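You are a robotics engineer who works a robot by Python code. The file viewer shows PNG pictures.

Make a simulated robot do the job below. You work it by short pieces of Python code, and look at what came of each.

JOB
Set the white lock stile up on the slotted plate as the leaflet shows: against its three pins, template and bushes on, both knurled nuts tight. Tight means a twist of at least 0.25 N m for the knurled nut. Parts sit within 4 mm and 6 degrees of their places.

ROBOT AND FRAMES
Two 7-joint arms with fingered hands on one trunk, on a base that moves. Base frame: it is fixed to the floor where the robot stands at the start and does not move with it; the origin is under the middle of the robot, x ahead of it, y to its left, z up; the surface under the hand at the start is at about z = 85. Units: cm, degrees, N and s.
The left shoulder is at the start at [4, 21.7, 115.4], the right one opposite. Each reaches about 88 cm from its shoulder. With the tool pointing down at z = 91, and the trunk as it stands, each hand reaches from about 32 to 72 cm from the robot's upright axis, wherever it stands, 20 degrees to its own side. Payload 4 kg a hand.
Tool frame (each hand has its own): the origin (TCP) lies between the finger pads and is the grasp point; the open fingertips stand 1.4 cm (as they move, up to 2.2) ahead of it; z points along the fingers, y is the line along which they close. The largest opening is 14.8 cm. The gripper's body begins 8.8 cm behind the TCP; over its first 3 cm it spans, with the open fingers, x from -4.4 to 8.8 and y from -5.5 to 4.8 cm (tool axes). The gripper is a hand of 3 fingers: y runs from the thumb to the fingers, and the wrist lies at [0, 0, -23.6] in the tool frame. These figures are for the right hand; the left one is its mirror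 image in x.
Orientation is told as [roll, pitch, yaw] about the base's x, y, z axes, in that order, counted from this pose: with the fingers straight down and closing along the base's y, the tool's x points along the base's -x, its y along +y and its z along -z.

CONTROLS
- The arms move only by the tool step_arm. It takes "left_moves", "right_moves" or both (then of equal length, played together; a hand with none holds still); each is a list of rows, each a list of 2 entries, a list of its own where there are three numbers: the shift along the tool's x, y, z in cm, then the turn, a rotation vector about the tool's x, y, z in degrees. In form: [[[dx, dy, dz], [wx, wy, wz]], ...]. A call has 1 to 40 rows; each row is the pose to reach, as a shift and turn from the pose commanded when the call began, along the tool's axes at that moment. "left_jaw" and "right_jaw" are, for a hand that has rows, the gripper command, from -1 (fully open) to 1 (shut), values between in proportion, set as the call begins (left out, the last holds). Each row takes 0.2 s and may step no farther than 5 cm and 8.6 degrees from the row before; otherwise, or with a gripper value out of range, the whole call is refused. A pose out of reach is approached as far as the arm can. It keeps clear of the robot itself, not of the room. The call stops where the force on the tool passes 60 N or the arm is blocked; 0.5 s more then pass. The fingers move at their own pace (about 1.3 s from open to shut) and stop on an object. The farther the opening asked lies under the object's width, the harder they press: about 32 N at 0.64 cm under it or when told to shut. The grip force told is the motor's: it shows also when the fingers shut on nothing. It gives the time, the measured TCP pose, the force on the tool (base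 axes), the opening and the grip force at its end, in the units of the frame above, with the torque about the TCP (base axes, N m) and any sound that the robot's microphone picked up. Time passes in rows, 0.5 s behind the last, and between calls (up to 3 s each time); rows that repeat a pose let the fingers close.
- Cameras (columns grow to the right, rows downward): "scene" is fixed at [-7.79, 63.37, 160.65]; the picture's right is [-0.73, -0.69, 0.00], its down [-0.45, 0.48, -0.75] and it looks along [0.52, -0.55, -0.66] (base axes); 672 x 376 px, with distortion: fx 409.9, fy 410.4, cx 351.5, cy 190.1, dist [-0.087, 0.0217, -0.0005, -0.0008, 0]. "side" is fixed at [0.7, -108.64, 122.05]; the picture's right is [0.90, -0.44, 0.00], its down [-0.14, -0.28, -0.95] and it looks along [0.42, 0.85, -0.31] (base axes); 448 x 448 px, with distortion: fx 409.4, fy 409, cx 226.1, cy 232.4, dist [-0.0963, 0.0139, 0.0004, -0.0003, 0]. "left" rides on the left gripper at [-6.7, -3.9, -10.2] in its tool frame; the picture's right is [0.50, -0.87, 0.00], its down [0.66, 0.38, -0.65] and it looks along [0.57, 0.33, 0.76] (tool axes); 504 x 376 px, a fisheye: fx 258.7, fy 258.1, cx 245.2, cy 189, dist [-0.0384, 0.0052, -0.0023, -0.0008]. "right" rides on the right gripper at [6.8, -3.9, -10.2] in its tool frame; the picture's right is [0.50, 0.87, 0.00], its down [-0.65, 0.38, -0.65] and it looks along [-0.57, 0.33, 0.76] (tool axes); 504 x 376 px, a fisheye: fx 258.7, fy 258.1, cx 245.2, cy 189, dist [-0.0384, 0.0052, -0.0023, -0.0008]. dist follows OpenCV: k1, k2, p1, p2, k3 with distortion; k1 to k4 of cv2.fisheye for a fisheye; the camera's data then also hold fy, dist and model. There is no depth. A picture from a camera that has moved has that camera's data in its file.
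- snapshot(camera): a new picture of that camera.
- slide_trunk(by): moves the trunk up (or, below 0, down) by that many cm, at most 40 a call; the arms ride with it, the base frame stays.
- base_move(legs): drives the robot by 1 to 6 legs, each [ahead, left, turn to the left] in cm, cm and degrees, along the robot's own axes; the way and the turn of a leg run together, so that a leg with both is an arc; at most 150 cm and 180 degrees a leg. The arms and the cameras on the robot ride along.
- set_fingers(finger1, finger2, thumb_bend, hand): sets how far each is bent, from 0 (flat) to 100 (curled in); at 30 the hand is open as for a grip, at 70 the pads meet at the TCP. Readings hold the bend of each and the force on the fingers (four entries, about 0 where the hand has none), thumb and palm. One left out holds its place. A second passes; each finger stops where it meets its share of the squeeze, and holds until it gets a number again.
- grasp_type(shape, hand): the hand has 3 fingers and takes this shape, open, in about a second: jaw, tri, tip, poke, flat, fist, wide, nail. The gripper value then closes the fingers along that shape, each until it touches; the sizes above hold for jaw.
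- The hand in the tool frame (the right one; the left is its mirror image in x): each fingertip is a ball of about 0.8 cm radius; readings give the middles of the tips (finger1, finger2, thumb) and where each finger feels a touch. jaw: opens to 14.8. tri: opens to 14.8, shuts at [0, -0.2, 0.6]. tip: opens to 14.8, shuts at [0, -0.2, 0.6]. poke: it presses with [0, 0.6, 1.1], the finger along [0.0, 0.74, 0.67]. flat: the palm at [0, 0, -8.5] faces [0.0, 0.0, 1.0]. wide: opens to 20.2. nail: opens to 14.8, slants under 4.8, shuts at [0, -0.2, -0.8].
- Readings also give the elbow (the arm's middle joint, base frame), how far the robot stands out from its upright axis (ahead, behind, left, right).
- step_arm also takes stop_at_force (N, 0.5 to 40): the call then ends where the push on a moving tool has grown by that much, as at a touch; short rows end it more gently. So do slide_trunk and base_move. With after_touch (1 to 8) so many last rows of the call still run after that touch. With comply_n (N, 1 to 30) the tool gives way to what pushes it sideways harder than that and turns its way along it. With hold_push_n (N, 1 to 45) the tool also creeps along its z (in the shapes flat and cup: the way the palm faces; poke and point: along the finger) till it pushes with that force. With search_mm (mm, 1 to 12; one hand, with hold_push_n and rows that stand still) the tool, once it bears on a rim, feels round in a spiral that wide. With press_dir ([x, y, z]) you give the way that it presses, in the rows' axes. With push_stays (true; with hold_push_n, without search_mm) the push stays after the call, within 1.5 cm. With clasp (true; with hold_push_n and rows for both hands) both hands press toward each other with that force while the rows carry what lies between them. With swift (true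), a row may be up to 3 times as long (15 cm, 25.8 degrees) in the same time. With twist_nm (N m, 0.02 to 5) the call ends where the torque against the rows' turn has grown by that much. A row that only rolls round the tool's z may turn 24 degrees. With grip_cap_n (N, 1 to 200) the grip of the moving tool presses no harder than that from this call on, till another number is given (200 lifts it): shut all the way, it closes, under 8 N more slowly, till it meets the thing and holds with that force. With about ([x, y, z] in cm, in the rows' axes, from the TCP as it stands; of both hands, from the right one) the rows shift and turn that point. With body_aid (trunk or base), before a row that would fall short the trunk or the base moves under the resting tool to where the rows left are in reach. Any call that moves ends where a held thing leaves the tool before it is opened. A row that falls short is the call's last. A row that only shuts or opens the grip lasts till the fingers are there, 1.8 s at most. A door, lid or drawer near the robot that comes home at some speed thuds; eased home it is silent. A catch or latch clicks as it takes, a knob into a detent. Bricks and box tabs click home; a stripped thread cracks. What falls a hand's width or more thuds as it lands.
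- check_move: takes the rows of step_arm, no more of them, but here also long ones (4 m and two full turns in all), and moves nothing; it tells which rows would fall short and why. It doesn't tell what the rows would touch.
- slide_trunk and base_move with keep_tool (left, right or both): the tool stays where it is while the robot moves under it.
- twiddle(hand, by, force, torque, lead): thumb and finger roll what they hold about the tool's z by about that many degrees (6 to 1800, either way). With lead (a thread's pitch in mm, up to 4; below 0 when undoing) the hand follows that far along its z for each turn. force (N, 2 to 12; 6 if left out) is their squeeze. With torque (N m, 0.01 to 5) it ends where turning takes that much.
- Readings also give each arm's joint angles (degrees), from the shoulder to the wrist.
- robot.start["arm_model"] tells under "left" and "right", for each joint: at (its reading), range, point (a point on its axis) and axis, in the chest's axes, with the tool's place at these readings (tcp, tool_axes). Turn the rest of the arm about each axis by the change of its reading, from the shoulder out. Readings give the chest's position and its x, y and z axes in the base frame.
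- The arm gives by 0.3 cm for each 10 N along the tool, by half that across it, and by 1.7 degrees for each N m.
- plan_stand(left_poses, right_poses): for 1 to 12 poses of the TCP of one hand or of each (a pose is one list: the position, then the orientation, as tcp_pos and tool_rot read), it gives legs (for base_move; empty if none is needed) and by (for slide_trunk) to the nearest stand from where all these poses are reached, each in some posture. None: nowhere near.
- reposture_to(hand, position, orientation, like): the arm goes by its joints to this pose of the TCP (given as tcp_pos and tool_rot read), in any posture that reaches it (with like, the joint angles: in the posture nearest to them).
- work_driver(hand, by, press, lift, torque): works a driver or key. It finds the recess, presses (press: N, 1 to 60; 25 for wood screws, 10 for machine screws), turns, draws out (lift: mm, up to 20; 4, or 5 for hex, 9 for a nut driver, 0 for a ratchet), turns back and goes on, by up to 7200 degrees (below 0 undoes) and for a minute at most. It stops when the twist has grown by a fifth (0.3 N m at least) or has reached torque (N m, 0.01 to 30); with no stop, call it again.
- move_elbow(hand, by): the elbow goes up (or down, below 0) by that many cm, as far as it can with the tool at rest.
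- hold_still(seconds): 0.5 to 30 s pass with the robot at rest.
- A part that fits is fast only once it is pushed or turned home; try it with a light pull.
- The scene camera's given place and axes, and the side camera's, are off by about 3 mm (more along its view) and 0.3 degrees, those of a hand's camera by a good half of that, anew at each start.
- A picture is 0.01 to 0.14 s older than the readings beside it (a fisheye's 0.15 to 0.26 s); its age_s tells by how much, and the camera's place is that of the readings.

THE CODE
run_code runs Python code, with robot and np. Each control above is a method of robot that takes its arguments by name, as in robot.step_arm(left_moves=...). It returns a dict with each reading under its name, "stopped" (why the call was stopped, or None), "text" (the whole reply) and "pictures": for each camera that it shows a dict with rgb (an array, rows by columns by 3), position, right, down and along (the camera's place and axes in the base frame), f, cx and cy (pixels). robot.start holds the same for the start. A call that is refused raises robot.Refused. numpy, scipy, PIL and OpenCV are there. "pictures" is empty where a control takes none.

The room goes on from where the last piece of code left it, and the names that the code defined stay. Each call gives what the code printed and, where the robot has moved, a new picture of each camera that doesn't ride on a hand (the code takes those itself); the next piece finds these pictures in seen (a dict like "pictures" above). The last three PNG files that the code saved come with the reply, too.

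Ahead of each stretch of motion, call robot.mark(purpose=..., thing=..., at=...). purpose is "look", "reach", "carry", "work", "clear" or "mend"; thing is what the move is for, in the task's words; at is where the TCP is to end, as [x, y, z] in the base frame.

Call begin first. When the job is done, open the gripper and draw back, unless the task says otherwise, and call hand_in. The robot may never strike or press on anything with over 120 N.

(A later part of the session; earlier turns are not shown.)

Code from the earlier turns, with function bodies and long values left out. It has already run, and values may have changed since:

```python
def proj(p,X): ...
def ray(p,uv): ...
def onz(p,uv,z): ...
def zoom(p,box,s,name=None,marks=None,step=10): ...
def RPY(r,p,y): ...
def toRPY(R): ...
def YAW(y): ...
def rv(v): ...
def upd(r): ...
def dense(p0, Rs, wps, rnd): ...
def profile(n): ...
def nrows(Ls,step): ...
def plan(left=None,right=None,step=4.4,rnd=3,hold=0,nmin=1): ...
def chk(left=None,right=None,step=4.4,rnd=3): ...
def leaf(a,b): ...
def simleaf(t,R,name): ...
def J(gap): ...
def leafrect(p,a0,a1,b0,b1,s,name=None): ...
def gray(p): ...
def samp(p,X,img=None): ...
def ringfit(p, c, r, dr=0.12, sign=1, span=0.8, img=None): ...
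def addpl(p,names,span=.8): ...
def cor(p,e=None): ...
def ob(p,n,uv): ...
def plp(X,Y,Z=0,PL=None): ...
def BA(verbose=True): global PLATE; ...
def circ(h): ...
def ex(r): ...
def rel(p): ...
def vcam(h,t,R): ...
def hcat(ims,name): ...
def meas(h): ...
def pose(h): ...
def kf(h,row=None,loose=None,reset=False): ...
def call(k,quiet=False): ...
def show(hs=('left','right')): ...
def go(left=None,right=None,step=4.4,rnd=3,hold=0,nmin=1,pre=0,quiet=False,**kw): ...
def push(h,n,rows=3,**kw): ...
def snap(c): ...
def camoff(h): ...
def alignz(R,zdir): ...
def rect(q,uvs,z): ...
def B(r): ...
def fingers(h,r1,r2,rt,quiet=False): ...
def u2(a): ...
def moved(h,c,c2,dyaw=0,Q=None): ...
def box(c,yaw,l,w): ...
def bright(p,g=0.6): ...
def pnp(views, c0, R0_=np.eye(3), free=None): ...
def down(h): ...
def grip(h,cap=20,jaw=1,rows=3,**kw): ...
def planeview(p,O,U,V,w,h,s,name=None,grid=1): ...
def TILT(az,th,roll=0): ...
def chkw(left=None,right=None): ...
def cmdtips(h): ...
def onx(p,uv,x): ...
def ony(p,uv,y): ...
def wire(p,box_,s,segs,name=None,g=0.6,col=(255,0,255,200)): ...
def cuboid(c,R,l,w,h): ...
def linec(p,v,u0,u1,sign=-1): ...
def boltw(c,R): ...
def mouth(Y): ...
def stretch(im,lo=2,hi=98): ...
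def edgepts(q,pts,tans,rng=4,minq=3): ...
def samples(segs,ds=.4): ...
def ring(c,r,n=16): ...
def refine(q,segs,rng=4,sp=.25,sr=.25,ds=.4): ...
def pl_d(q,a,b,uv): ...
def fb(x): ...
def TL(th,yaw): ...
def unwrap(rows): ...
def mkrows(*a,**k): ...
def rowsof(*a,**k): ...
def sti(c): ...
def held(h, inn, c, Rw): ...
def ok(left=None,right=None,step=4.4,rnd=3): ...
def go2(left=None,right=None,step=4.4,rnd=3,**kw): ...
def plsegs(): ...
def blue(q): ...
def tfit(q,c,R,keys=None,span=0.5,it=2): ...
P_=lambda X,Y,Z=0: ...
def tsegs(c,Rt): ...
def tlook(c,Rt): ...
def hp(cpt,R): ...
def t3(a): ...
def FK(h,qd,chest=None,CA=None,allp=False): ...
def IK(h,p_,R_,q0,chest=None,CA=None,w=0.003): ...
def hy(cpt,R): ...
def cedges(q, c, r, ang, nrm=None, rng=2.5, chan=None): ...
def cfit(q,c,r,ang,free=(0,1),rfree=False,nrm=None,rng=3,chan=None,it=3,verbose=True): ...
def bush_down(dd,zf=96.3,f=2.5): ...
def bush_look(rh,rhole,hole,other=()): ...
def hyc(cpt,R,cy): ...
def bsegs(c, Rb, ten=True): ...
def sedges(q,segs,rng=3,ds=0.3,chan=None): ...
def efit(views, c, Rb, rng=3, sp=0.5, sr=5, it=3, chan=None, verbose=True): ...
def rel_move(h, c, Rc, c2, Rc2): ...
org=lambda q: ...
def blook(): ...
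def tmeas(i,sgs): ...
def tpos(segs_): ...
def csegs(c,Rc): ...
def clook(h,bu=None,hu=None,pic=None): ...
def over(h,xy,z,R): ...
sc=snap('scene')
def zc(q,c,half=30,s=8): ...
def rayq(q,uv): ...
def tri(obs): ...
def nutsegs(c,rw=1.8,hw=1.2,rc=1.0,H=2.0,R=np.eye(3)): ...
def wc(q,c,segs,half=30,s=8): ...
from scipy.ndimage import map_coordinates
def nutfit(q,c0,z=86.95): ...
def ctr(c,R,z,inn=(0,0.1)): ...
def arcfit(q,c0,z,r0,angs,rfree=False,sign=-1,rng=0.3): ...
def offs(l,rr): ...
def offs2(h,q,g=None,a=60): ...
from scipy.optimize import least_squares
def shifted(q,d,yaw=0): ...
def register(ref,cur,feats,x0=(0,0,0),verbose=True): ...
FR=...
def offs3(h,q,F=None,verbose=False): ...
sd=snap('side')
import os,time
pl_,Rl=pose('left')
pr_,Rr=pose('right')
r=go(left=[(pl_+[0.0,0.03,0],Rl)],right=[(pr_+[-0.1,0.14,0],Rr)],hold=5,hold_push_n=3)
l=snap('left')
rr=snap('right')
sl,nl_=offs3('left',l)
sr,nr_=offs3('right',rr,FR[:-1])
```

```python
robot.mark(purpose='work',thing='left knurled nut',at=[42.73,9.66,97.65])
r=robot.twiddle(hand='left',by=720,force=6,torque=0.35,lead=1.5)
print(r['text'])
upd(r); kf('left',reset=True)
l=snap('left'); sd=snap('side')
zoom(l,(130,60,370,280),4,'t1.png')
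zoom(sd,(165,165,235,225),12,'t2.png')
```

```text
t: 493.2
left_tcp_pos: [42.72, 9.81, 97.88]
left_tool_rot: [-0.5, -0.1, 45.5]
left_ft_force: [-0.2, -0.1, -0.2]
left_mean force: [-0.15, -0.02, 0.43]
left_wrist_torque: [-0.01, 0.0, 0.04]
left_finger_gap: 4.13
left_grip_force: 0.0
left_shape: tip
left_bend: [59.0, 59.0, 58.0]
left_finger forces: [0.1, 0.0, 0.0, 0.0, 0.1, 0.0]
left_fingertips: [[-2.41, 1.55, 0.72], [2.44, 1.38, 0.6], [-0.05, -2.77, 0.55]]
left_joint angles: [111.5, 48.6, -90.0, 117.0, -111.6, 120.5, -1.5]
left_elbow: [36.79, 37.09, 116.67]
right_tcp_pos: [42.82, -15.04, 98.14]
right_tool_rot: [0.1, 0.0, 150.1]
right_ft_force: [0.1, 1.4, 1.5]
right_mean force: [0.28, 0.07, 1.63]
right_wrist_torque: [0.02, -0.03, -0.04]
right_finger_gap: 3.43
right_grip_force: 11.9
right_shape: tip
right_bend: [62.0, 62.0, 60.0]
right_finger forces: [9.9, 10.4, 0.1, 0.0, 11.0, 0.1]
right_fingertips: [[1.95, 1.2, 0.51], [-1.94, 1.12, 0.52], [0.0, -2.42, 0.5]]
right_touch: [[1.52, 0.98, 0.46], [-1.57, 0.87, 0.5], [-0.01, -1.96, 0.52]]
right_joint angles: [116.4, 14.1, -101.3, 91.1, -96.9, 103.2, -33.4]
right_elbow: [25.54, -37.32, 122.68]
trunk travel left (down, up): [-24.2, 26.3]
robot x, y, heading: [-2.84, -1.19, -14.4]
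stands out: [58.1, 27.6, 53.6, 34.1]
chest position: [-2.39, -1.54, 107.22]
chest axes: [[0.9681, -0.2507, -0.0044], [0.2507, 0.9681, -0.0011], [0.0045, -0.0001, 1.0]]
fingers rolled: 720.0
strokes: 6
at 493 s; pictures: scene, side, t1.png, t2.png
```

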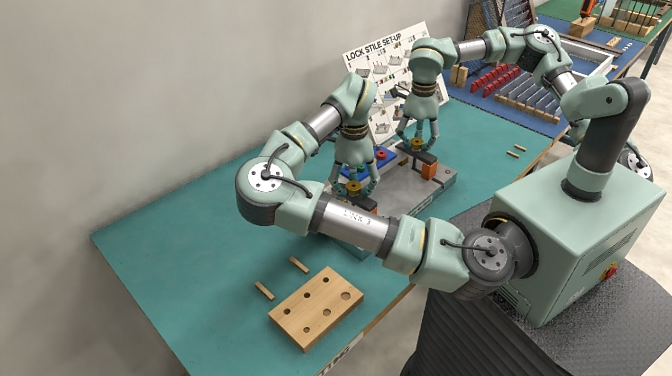

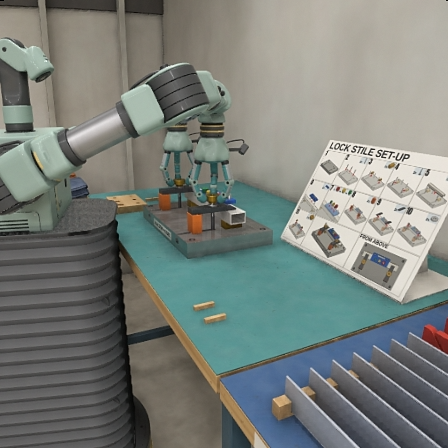

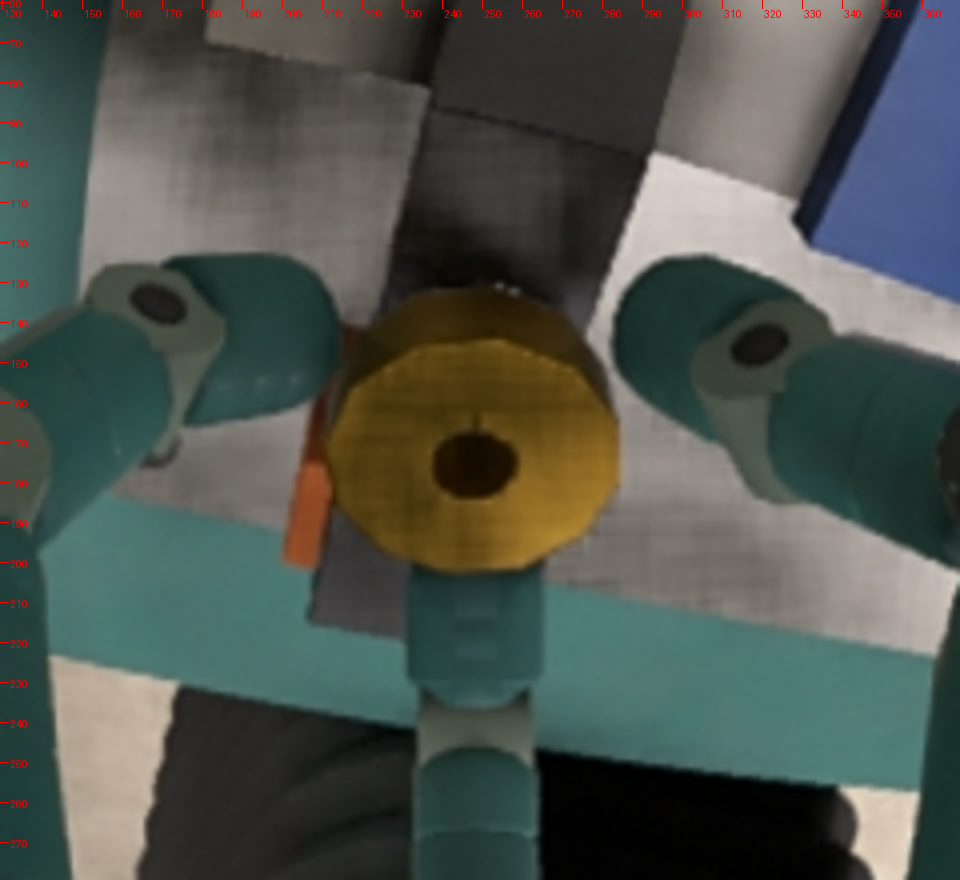

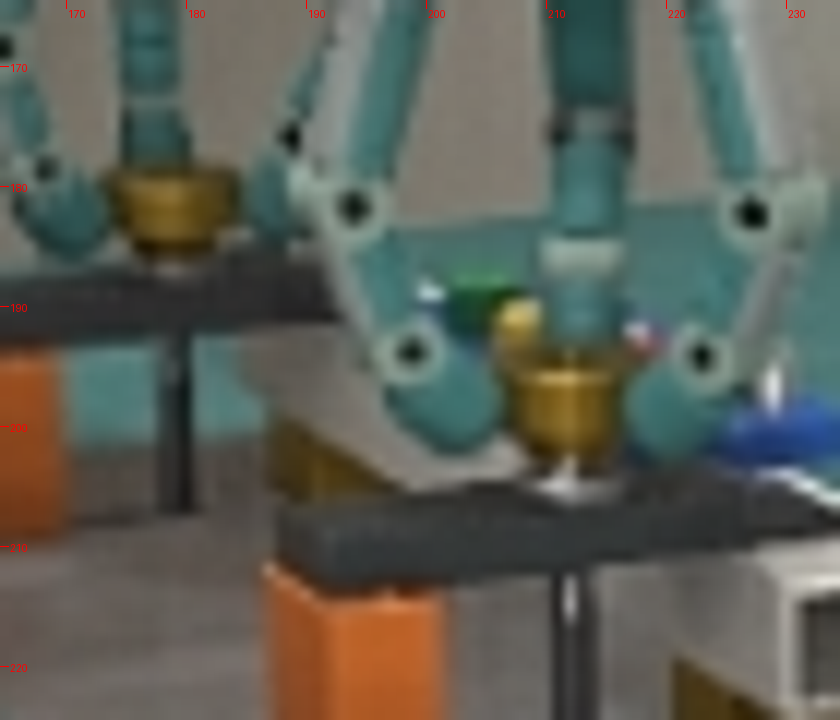

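```python
r=robot.twiddle(hand='left',by=1200,force=6,torque=0.4,lead=1.5)
print('\n'.join(x for x in r['text'].split('\n') if not x.startswith('right_')), r['stopped'])
upd(r); kf('left',reset=True)
l=snap('left'); sd=snap('side')
zoom(l,(0,0,504,376),2,'t3.png')
zoom(sd,(165,165,235,225),12,'t4.png')
```

```text
t: 577.4
left_tcp_pos: [42.75, 9.92, 97.16]
left_tool_rot: [-0.2, -0.8, -15.8]
left_ft_force: [0.3, 0.7, 0.3]
left_mean force: [-0.2, 0.71, 0.06]
left_wrist_torque: [0.03, 0.0, -0.04]
left_finger_gap: 4.73
left_grip_force: 0.0
left_shape: tip
left_bend: [58.0, 58.0, 57.0]
left_finger forces: [0.0, 0.0, 0.1, 0.0, 0.1, 0.1]
left_fingertips: [[-2.62, 1.65, 0.61], [2.72, 1.49, 0.54], [0.04, -3.04, 0.46]]
left_joint angles: [113.8, 49.2, -94.1, 118.1, -109.3, 115.9, -60.7]
left_elbow: [36.12, 37.18, 117.53]
trunk travel left (down, up): [-24.2, 26.3]
robot x, y, heading: [-2.84, -1.19, -14.4]
stands out: [58.1, 27.6, 54.0, 34.1]
chest position: [-2.39, -1.54, 107.22]
chest axes: [[0.9681, -0.2507, -0.0044], [0.2507, 0.9681, -0.0011], [0.0045, -0.0001, 1.0]]
fingers rolled: 927.0
strokes: 10
stopped: it turns too hard, or the strokes slip, at about 0.39 N m it turns too hard, or the strokes slip, at about 0.39 N m
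at 577 s; pictures: scene, side, t3.png, t4.png
```

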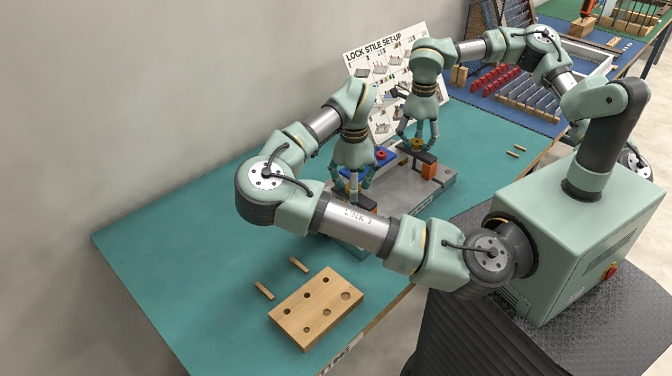

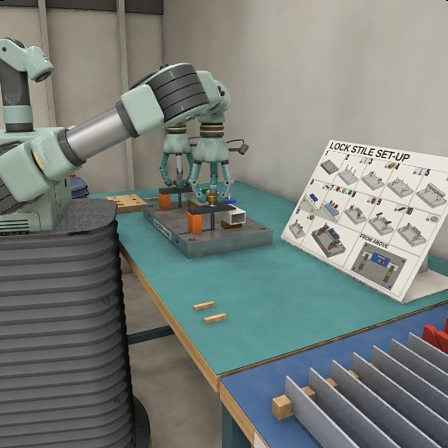

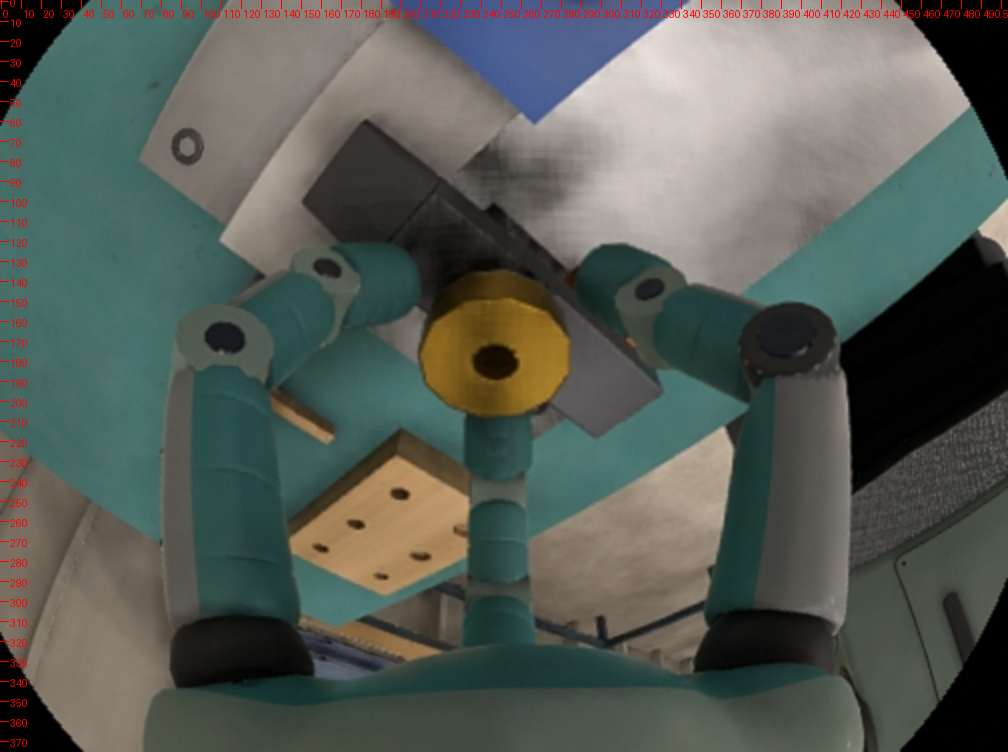

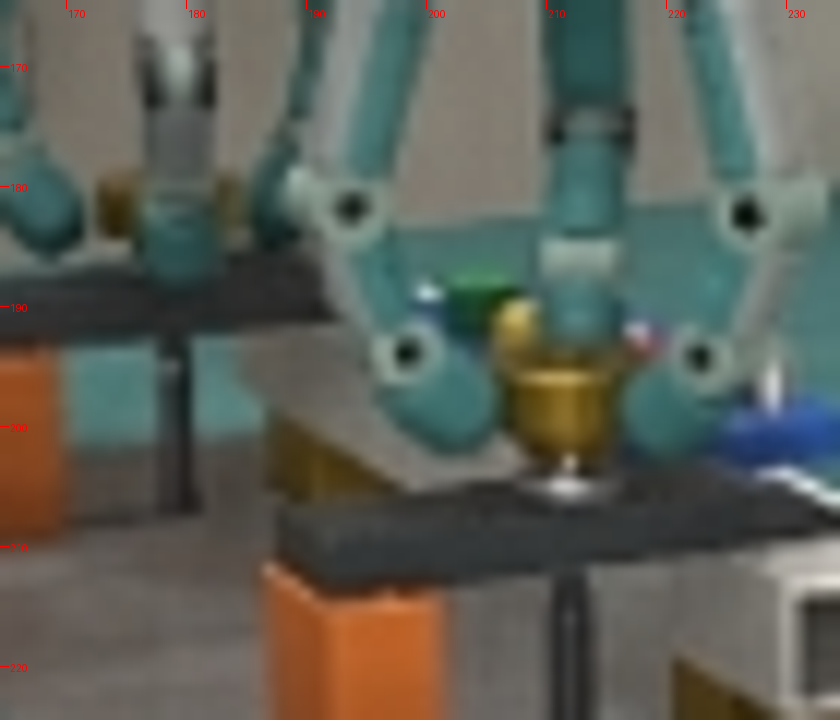

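```python
lt=l
robot.mark(purpose='work',thing='right knurled nut',at=[42.78,-15.06,97.65])
r=robot.twiddle(hand='right',by=1800,force=6,torque=0.4,lead=1.2)
print('\n'.join(x for x in r['text'].split('\n') if not x.startswith('left_')), r['stopped'])
upd(r); kf('right',reset=True)
rr=snap('right'); sd=snap('side'); l=snap('left')
zoom(rr,(0,0,504,376),2,'t5.png')
zoom(sd,(165,165,235,225),12,'t6.png')
```

```text
t: 637.9
right_tcp_pos: [42.65, -15.11, 97.7]
right_tool_rot: [-0.2, 0.0, -39.5]
right_ft_force: [-0.5, 0.1, 1.4]
right_mean force: [0.15, 0.22, -0.2]
right_wrist_torque: [0.01, -0.01, -0.02]
right_finger_gap: 4.58
right_grip_force: 0.0
right_shape: tip
right_bend: [58.0, 57.0, 57.0]
right_finger forces: [0.1, 0.0, 0.0, 0.0, 0.0, 0.0]
right_fingertips: [[2.7, 1.57, 0.65], [-2.72, 1.57, 0.63], [0.0, -3.08, 0.53]]
right_joint angles: [113.3, 14.6, -97.2, 91.7, -101.9, 107.2, 156.1]
right_elbow: [26.07, -37.86, 120.97]
trunk travel left (down, up): [-24.2, 26.3]
robot x, y, heading: [-2.84, -1.19, -14.4]
stands out: [54.5, 27.6, 54.0, 34.1]
chest position: [-2.39, -1.54, 107.22]
chest axes: [[0.9681, -0.2507, -0.0045], [0.2507, 0.9681, -0.001], [0.0046, -0.0001, 1.0]]
fingers rolled: 1090.0
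strokes: 7 None
at 638 s; pictures: scene, side, t5.png, t6.png
```

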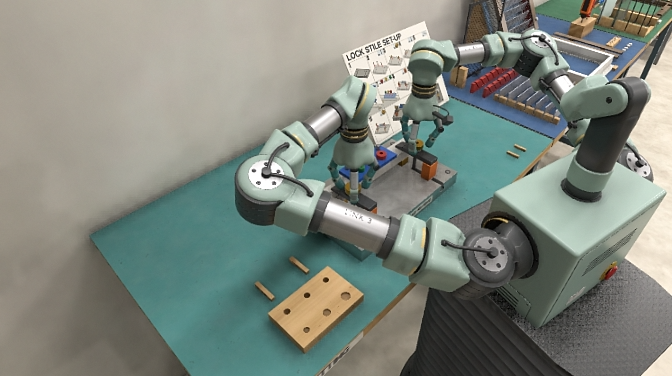

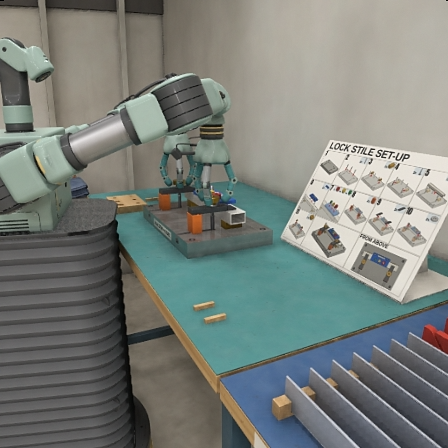

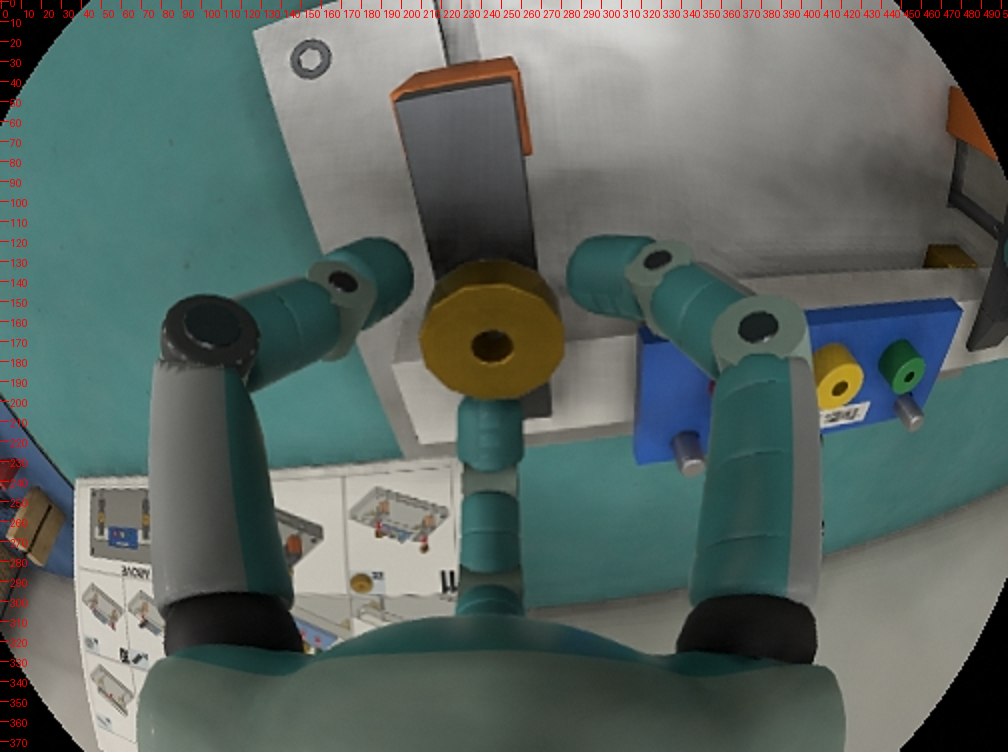

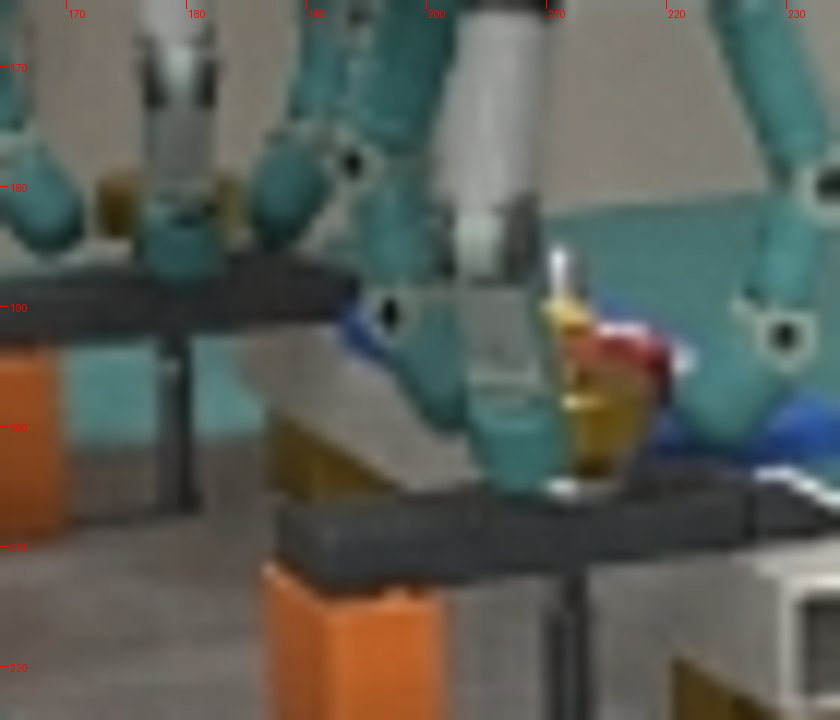

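```python
rr1=rr
r=robot.twiddle(hand='right',by=1000,force=6,torque=0.4,lead=0.5)
print('\n'.join(x for x in r['text'].split('\n') if not x.startswith('left_')), r['stopped'])
upd(r); kf('right',reset=True)
rr=snap('right'); sd=snap('side'); l=snap('left')
zoom(rr,(0,0,504,376),2,'t7.png')
zoom(sd,(165,165,235,225),12,'t8.png')
```

```text
t: 691.0
right_tcp_pos: [42.74, -15.1, 97.34]
right_tool_rot: [-0.7, 0.4, -30.4]
right_ft_force: [0.1, -0.5, -0.4]
right_mean force: [-0.42, 0.65, 0.05]
right_wrist_torque: [-0.02, 0.02, 0.04]
right_finger_gap: 4.52
right_grip_force: 0.1
right_shape: tip
right_bend: [58.0, 58.0, 58.0]
right_finger forces: [0.0, 0.0, 0.1, 0.0, 0.0, 0.1]
right_fingertips: [[2.73, 1.57, 0.63], [-2.6, 1.55, 0.59], [-0.02, -2.97, 0.6]]
right_joint angles: [113.6, 14.2, -98.4, 91.1, -100.8, 106.6, 146.6]
right_elbow: [26.09, -37.64, 121.32]
trunk travel left (down, up): [-24.2, 26.3]
robot x, y, heading: [-2.84, -1.19, -14.4]
stands out: [54.6, 27.6, 54.0, 34.0]
chest position: [-2.38, -1.54, 107.22]
chest axes: [[0.9681, -0.2507, -0.0045], [0.2507, 0.9681, -0.0011], [0.0046, -0.0001, 1.0]]
fingers rolled: 320.0
strokes: 6
stopped: the twist at the wrist rose to the torque asked for the twist at the wrist rose to the torque asked for
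at 691 s; pictures: scene, side, t7.png, t8.png
```

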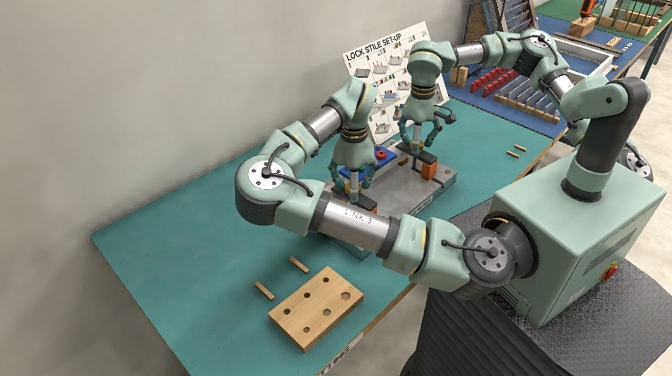

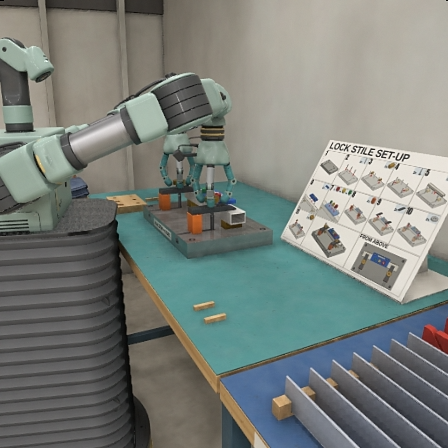

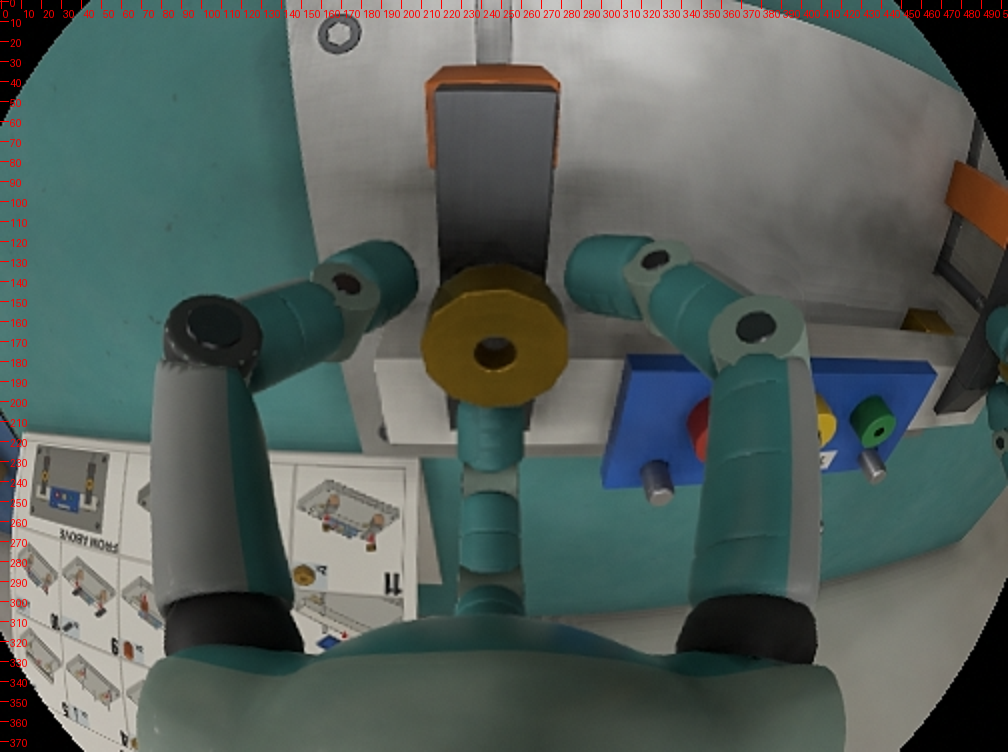

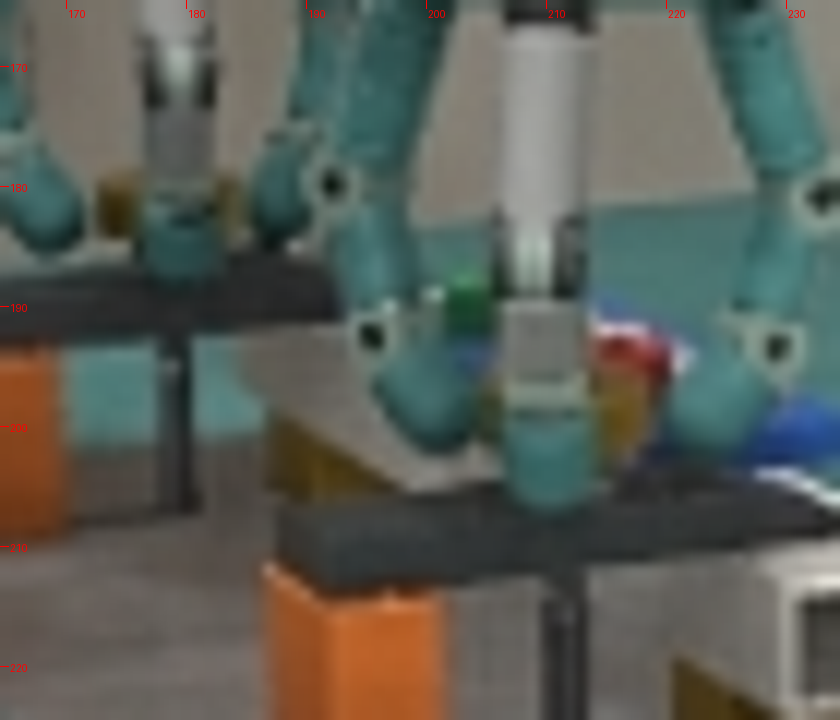

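```python
def zg(q,box,s,g=0.5):
    q2=dict(q); q2['rgb']=(255*(q['rgb']/255.)**g).astype(np.uint8); return zoom(q2,box,s)
hcat([zg(l,(205,130,290,215),9),zg(rr,(205,125,290,210),9)],'u1.png')
zoom(sc,(300,130,460,250),7)
sc=snap('scene'); zoom(sc,(320,125,460,240),9,'u2.png')
```

```text
at 691 s; pictures: u1.png, u2.png
```

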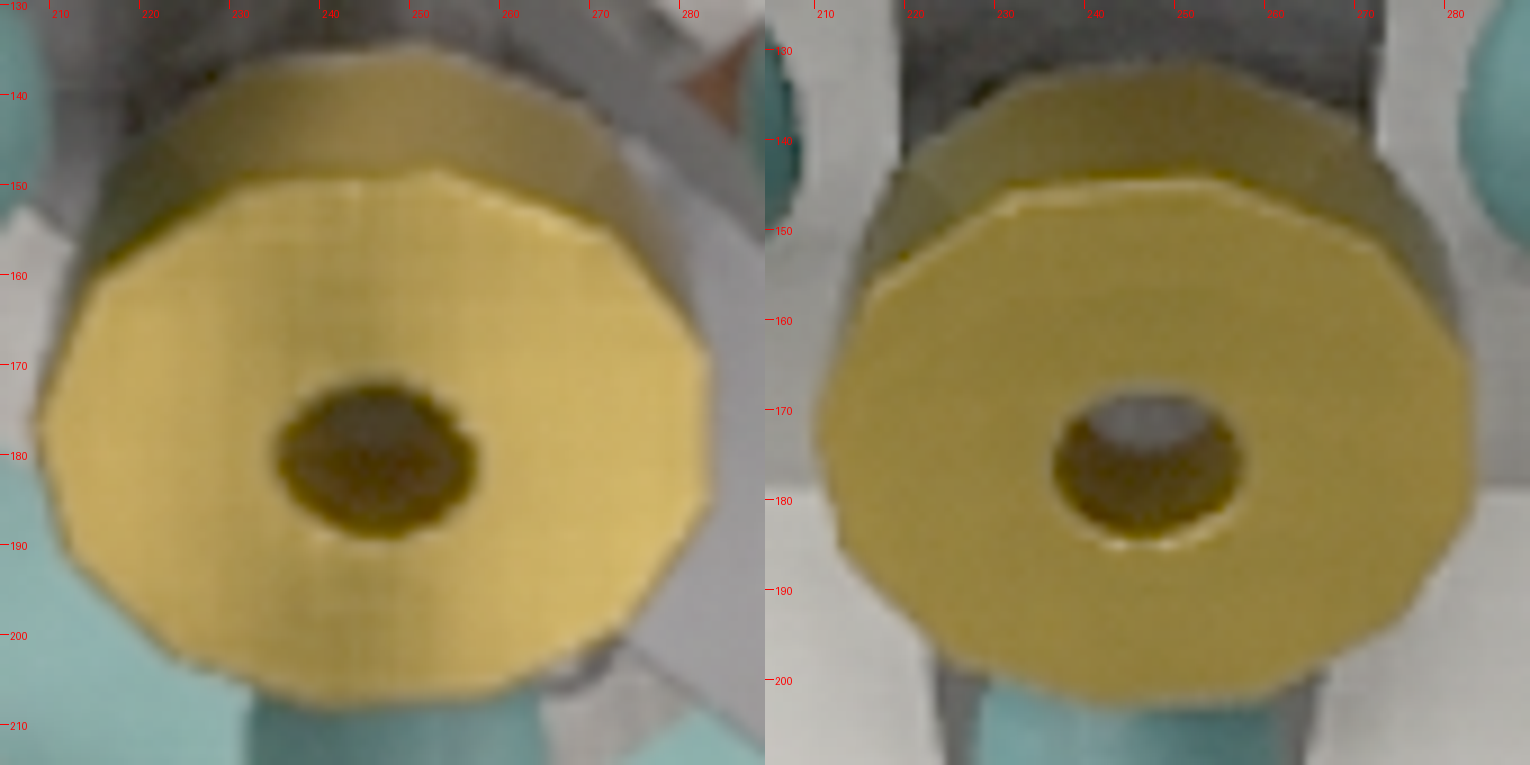

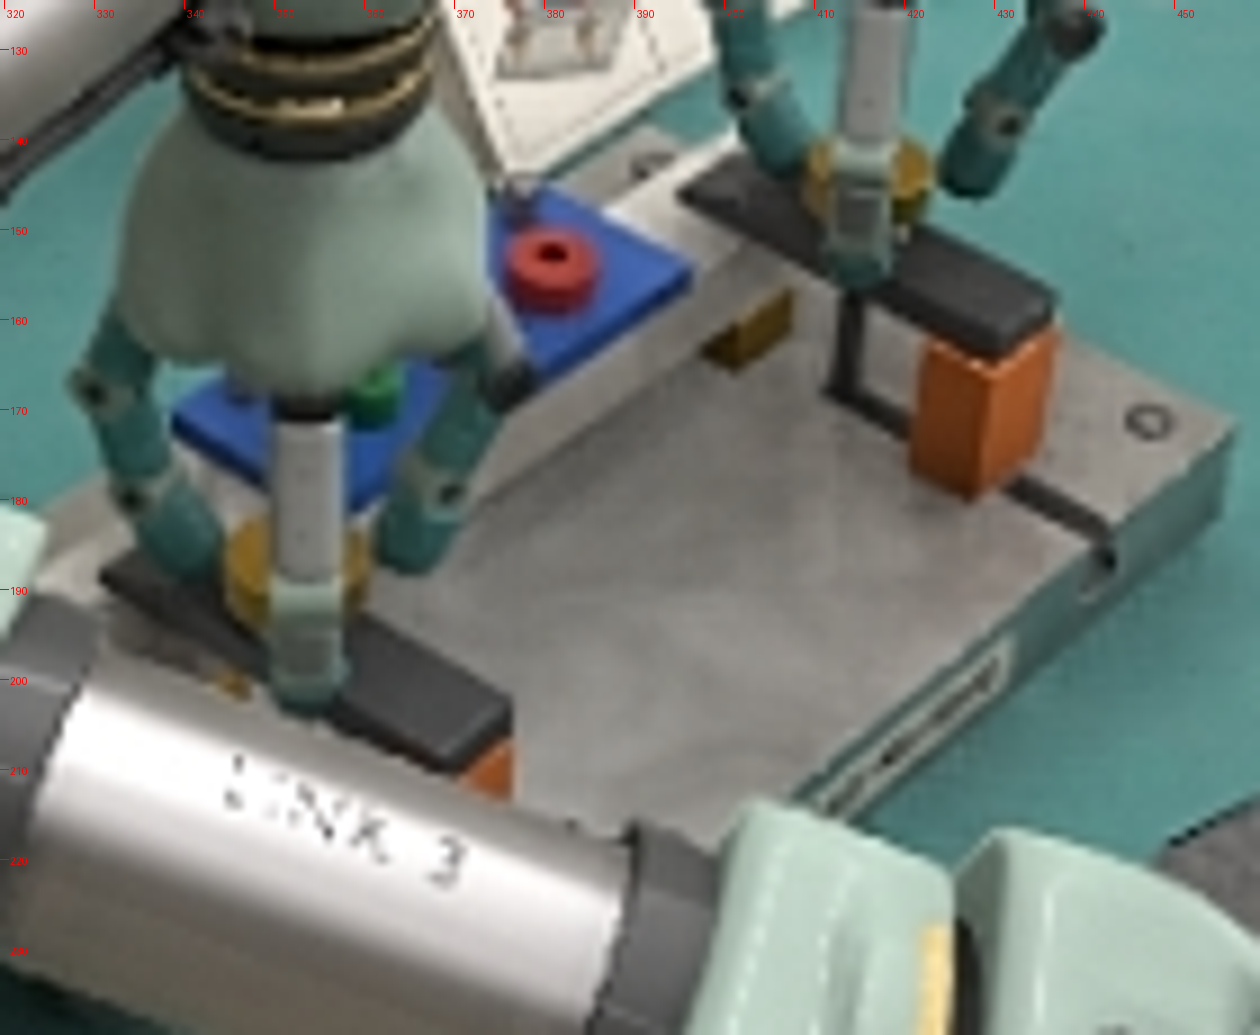

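```python
def nutfit2(q,c0,z):
    im=q['rgb'].astype(float); Y=(im[...,0]+im[...,1])/2-im[...,2]
    c=np.array([c0[0],c0[1],z],float)
    for it in range(3):
        ths=np.radians(np.arange(0,360,3)); rs=np.linspace(1.5,2.15,40); P=[]
        for t in ths:
            X=np.c_[c[0]+rs*np.cos(t),c[1]+rs*np.sin(t),np.full_like(rs,z)]
            uv=np.array(proj(q,X)); v=map_coordinates(Y,[uv[:,1],uv[:,0]],order=1)
            g=-np.gradient(v); k=np.argmax(g); w=np.clip(g[max(k-5,0):k+6],0,None)**2+1e-9
            P.append((w*rs[max(k-5,0):k+6]).sum()/w.sum())
        P=np.array(P); M=np.c_[np.ones_like(ths),np.cos(ths),np.sin(ths),np.cos(12*ths),np.sin(12*ths)]
        s=least_squares(lambda x:M@x-P,[1.8,0,0,0,0],loss='soft_l1',f_scale=0.02); x=s.x; c[:2]+=x[1:3]
    return np.round(c,2),round(x[0],3),round(np.degrees(np.arctan2(x[4],x[3]))/12,1),round(float(np.median(np.abs(s.fun))),3)
for h,q,uv in (('left',l,(246.2,180.8)),('right',rr,(247.1,176.2))):
    p,R=pose(h)
    for z in (97.5,97.65,97.8):
        c=np.array(onz(rel(q),uv,z)); print(h,z,np.round(c,2),'tool',np.round(R.T@(c-p),2),nutfit2(rel(q),c,z))
show()
print(P_(0,0,0),P_(-2,12.5,0),P_(-2,-12.5,0))
```

```text
left 97.5 [42.69 10.   97.5 ] tool [ 0.08  0.06 -0.34] (array([42.68,  9.99, 97.5 ]), np.float64(1.848), np.float64(4.8), 0.012)
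left 97.65 [42.77  9.92 97.65] tool [-0.03  0.   -0.49] (array([42.76,  9.91, 97.65]), np.float64(1.82), np.float64(4.7), 0.011)
left 97.8 [42.85  9.83 97.8 ] tool [-0.13 -0.06 -0.64] (array([42.84,  9.82, 97.8 ]), np.float64(1.792), np.float64(4.9), 0.011)
right 97.5 [ 42.88 -14.95  97.5 ] tool [-0.05  0.2  -0.16] (array([ 42.87, -14.95,  97.5 ]), np.float64(1.879), np.float64(-9.0), 0.007)
right 97.65 [ 42.77 -14.95  97.65] tool [ 0.05  0.14 -0.31] (array([ 42.75, -14.95,  97.65]), np.float64(1.852), np.float64(-8.9), 0.007)
right 97.8 [ 42.65 -14.95  97.8 ] tool [ 0.15  0.08 -0.46] (array([ 42.64, -14.95,  97.8 ]), np.float64(1.825), np.float64(-8.9), 0.007)
left est [42.75  9.92 97.16] [ -0.2  -0.8 -15.8] pos [42.76, 9.87, 97.2] F [-0.3, -0.1, 1.2] T [0.03, -0.03, -0.02] gap 4.73 grip 0.0
   tips [[-2.62, 1.65, 0.61], [2.72, 1.49, 0.54], [0.04, -3.04, 0.46]] ff [0.0, 0.1, 0.0, 0.1, 0.0, 0.0] q [113.8, 49.1, -94.0, 118.0, -109.2, 115.9, -60.7] elb [36.2, 37.35, 118.11]
right est [ 42.74 -15.1   97.34] [ -0.7   0.4 -30.4] pos [42.74, -15.1, 97.34] F [0.1, -0.5, -0.4] T [-0.02, 0.02, 0.04] gap 4.52 grip 0.1
   tips [[2.73, 1.57, 0.63], [-2.6, 1.55, 0.59], [-0.02, -2.97, 0.6]] ff [0.0, 0.0, 0.1, 0.0, 0.0, 0.1] q [113.6, 14.2, -98.4, 91.1, -100.8, 106.6, 146.6] elb [26.09, -37.64, 121.32]
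[44.72631016 -2.46216165 88.85402518] [42.71714622 10.03636867 88.85402518] [ 42.73547518 -14.96362461  88.85402518]
at 691 s; pictures: none, as the robot has not moved
```

```python
robot.mark(purpose='work',thing='both knurled nuts',at=[42.76,9.92,97.55])
pl_,Rl=pose('left'); pr_,Rr=pose('right')
r=go(left=[(pl_+Rl@np.array([0.0,-0.01,-0.4]),Rl)],right=[(pr_+Rr@np.array([0.12,0.12,-0.35]),Rr)],hold=4,left_jaw=1,right_jaw=1,grip_cap_n=20)
l0=snap('left'); r0=snap('right')
T0={h:np.array(r[h+'_wrist_torque']) for h in ('left','right')}
rows=[[[0,0,0],[0,0,a]] for a in (1.5,3,4.2,5.2,6,6,6)]
r=robot.step_arm(left_moves=rows,right_moves=rows,twist_nm=0.45)
upd(r); kf('left',reset=True); kf('right',reset=True); print(r['stopped']); show()
l1=snap('left'); r1=snap('right')
for h,q0,q1,c in (('left',l0,l1,(42.76,9.92)),('right',r0,r1,(42.7,-14.95))):
    print(h,nutfit2(cor(q0),c,97.65),nutfit2(cor(q1),c,97.65))
```

```text
left_mean force [0.42, 0.87, 0.04]
   left_touch [[-1.61, 0.91, 0.48], [1.67, 1.04, 0.52], [0.08, -1.82, 0.47]]
   right_mean force [-0.23, -0.37, 0.29]
   right_touch [[1.63, 0.89, 0.58], [-1.76, 0.96, 0.6], [0.08, -1.77, 0.61]]
left est [42.75  9.91 97.57] [ -0.2  -0.8 -15.8] pos [42.76, 9.91, 97.58] F [2.0, 0.1, 0.5] T [0.0, -0.01, 0.03] gap 3.41 grip 14.0
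   tips [[-2.09, 1.28, 0.54], [2.17, 1.21, 0.47], [0.0, -2.25, 0.56]] ff [12.2, 11.0, 0.0, 0.0, 11.0, 0.0] q [114.3, 49.0, -94.0, 117.8, -109.0, 116.4, -61.0] elb [36.1, 37.2, 118.02]
right est [ 42.64 -14.97  97.65] [ -0.7   0.5 -30.3] pos [42.58, -15.01, 97.62] F [-1.7, 1.2, 1.1] T [0.01, 0.02, 0.07] gap 3.14 grip 19.9
   tips [[2.03, 1.15, 0.6], [-2.08, 1.26, 0.52], [0.01, -2.27, 0.64]] ff [18.0, 16.9, 0.1, 0.0, 17.2, 0.0] q [113.8, 14.1, -98.3, 91.1, -100.6, 106.9, 146.5] elb [26.2, -37.89, 121.57]
None
left est [42.77  9.86 97.56] [ -0.1  -0.8 -21.3] pos [42.77, 9.86, 97.56] F [3.0, -0.1, 0.5] T [-0.01, -0.01, 0.29] gap 3.39 grip 20.4
   tips [[-1.85, 1.36, 0.53], [2.11, 1.09, 0.51], [0.0, -2.25, 0.56]] ff [18.6, 18.7, 0.0, 0.0, 18.5, 0.0] q [114.7, 49.0, -94.5, 117.8, -108.8, 115.9, -66.3] elb [36.17, 37.48, 118.0]
right est [ 42.67 -15.05  97.7 ] [ -0.8   0.5 -35.7] pos [42.67, -15.05, 97.7] F [-3.7, 0.2, 0.0] T [0.04, 0.03, 0.24] gap 3.14 grip 19.7
   tips [[2.2, 1.02, 0.59], [-1.9, 1.21, 0.59], [0.01, -2.27, 0.64]] ff [20.8, 16.9, 0.1, 0.0, 21.1, 0.0] q [113.7, 14.0, -98.2, 90.8, -101.0, 107.2, 151.7] elb [26.31, -37.45, 121.19]
left (array([42.78, 10.09, 97.65]), np.float64(1.842), np.float64(4.8), 0.011) (array([42.78,  9.95, 97.65]), np.float64(1.805), np.float64(4.8), 0.012)
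right (array([ 42.65, -15.03,  97.65]), np.float64(1.843), np.float64(-9.0), 0.007) (array([ 42.71, -14.9 ,  97.65]), np.float64(1.857), np.float64(-9.3), 0.008)
at 695 s; pictures: scene, side
```

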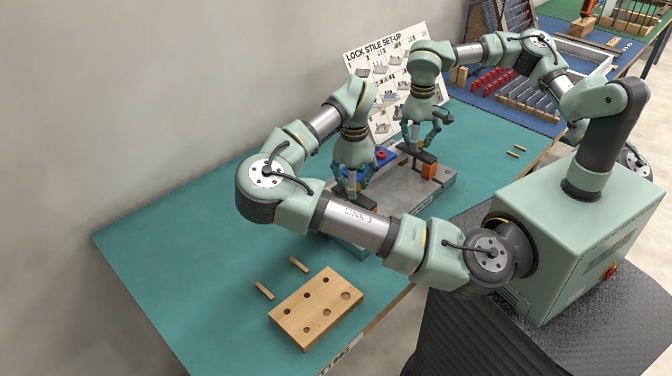

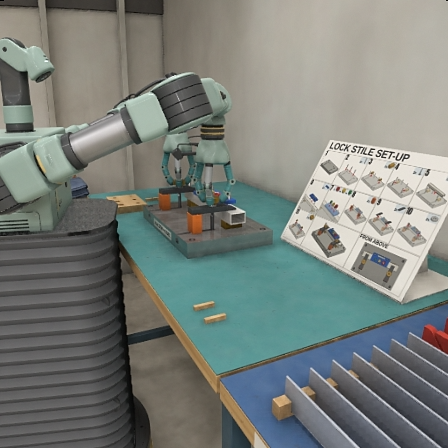

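```python
rl=[[[0,0,0],[0,0,a]] for a in (1.0,2.0,2.6,2.6,2.6)]; rr_=[[[0,0,0],[0,0,a]] for a in (1.4,2.6,3.6,3.6,3.6)]
r=robot.step_arm(left_moves=rl,right_moves=rr_,twist_nm=0.25)
upd(r); kf('left',reset=True); kf('right',reset=True); print(r['stopped']); show()
l2=snap('left'); r2=snap('right')
for h,q1,c in (('left',l2,(42.76,9.92)),('right',r2,(42.7,-14.95))):
    print(h,nutfit2(cor(q1),c,97.65))
print([k for k in r if 'sound' in k], r.get('sound'))
```

```text
None
left est [42.77  9.86 97.58] [ -0.2  -0.7 -23.4] pos [42.77, 9.86, 97.58] F [1.4, 0.5, -2.4] T [0.03, -0.03, 0.41] gap 3.4 grip 19.9
   tips [[-1.98, 1.29, 0.56], [2.11, 1.09, 0.51], [0.0, -2.25, 0.56]] ff [19.3, 19.0, 0.0, 0.0, 18.5, 0.0] q [114.8, 49.0, -94.7, 117.8, -108.5, 115.8, -68.5] elb [35.96, 37.4, 118.06]
right est [ 42.66 -15.04  97.72] [ -0.8   0.7 -38.6] pos [42.66, -15.04, 97.72] F [-2.6, -0.6, -2.2] T [-0.01, 0.01, 0.46] gap 3.14 grip 19.6
   tips [[2.12, 1.02, 0.58], [-1.9, 1.21, 0.59], [0.01, -2.27, 0.64]] ff [20.4, 18.8, 0.1, 0.1, 22.3, 0.1] q [113.5, 14.1, -97.9, 90.9, -101.0, 107.4, 154.6] elb [26.01, -37.95, 121.43]
left (array([42.73, 10.09, 97.65]), np.float64(1.847), np.float64(3.3), 0.009)
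right (array([ 42.79, -14.95,  97.65]), np.float64(1.848), np.float64(-12.1), 0.006)
[] None
at 696 s; pictures: scene, side
```

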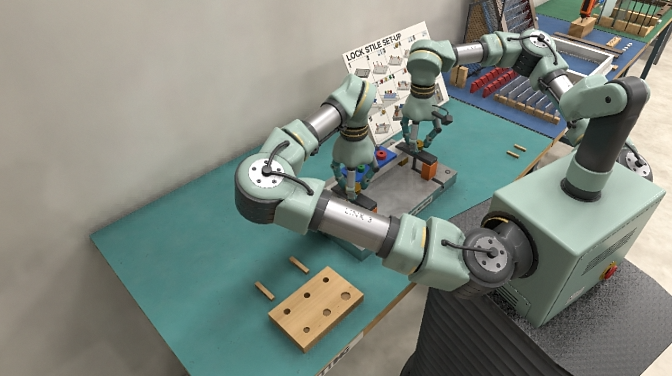

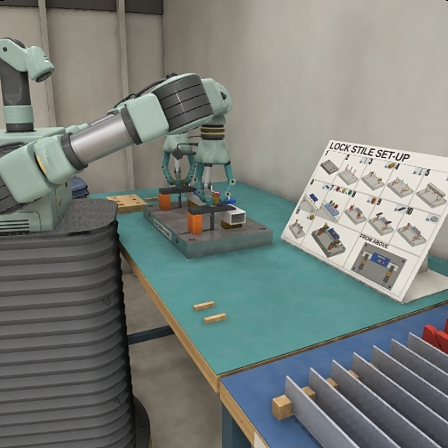

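```python
pl_,Rl=pose('left'); pr_,Rr=pose('right')
robot.mark(purpose='clear',thing='both knurled nuts',at=[41.5,14.0,108.0])
L=[(pl_+[0,0,1.8],Rl),(pl_+[0,0.2,4.5],Rl),(np.array([41.5,14.0,108.0]),YAW(0))]
R_=[(pr_+[0,0,1.8],Rr),(pr_+[0,-0.2,4.5],Rr),(np.array([41.5,-19.0,108.0]),YAW(-10))]
r=go2(left=L,right=R_,step=3.0,rnd=1.5,pre=2,left_jaw=J(6.0),right_jaw=J(6.0))
l=snap('left'); rr=snap('right'); sc=snap('scene'); sd=snap('side')
zoom(l,(0,0,504,376),2,'v1.png'); zoom(rr,(0,0,504,376),2,'v2.png'); zoom(sc,(290,125,460,255),7,'v3.png')
```

```text
left est [ 41.37  13.9  108.03] [ 0.1 -0.1 -0.6] pos [41.31, 13.85, 108.04] F [0.2, -0.3, 0.0] T [-0.01, -0.01, -0.01] gap 5.89 grip 0.1
   tips [[-3.39, 1.87, 0.61], [3.28, 1.89, 0.58], [-0.02, -3.83, 0.59]] ff [0.0, 0.0, 0.0, 0.1, 0.0, 0.1] q [129.6, 50.6, -95.6, 109.6, -106.4, 132.5, -63.1] elb [32.26, 39.12, 123.32]
right est [ 41.4  -18.94 108.08] [ -0.2  -0.2 -10.9] pos [41.35, -18.91, 108.11] F [0.1, 0.0, -0.2] T [-0.03, 0.04, -0.01] gap 6.09 grip 0.1
   tips [[3.27, 1.82, 0.55], [-3.27, 1.87, 0.6], [-0.01, -3.77, 0.6]] ff [0.0, 0.0, 0.1, 0.0, 0.0, 0.1] q [125.9, 17.8, -99.4, 85.5, -95.9, 116.8, 113.8] elb [21.79, -39.06, 127.95]
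at 701 s; pictures: scene, side, v1.png, v2.png, v3.png
```

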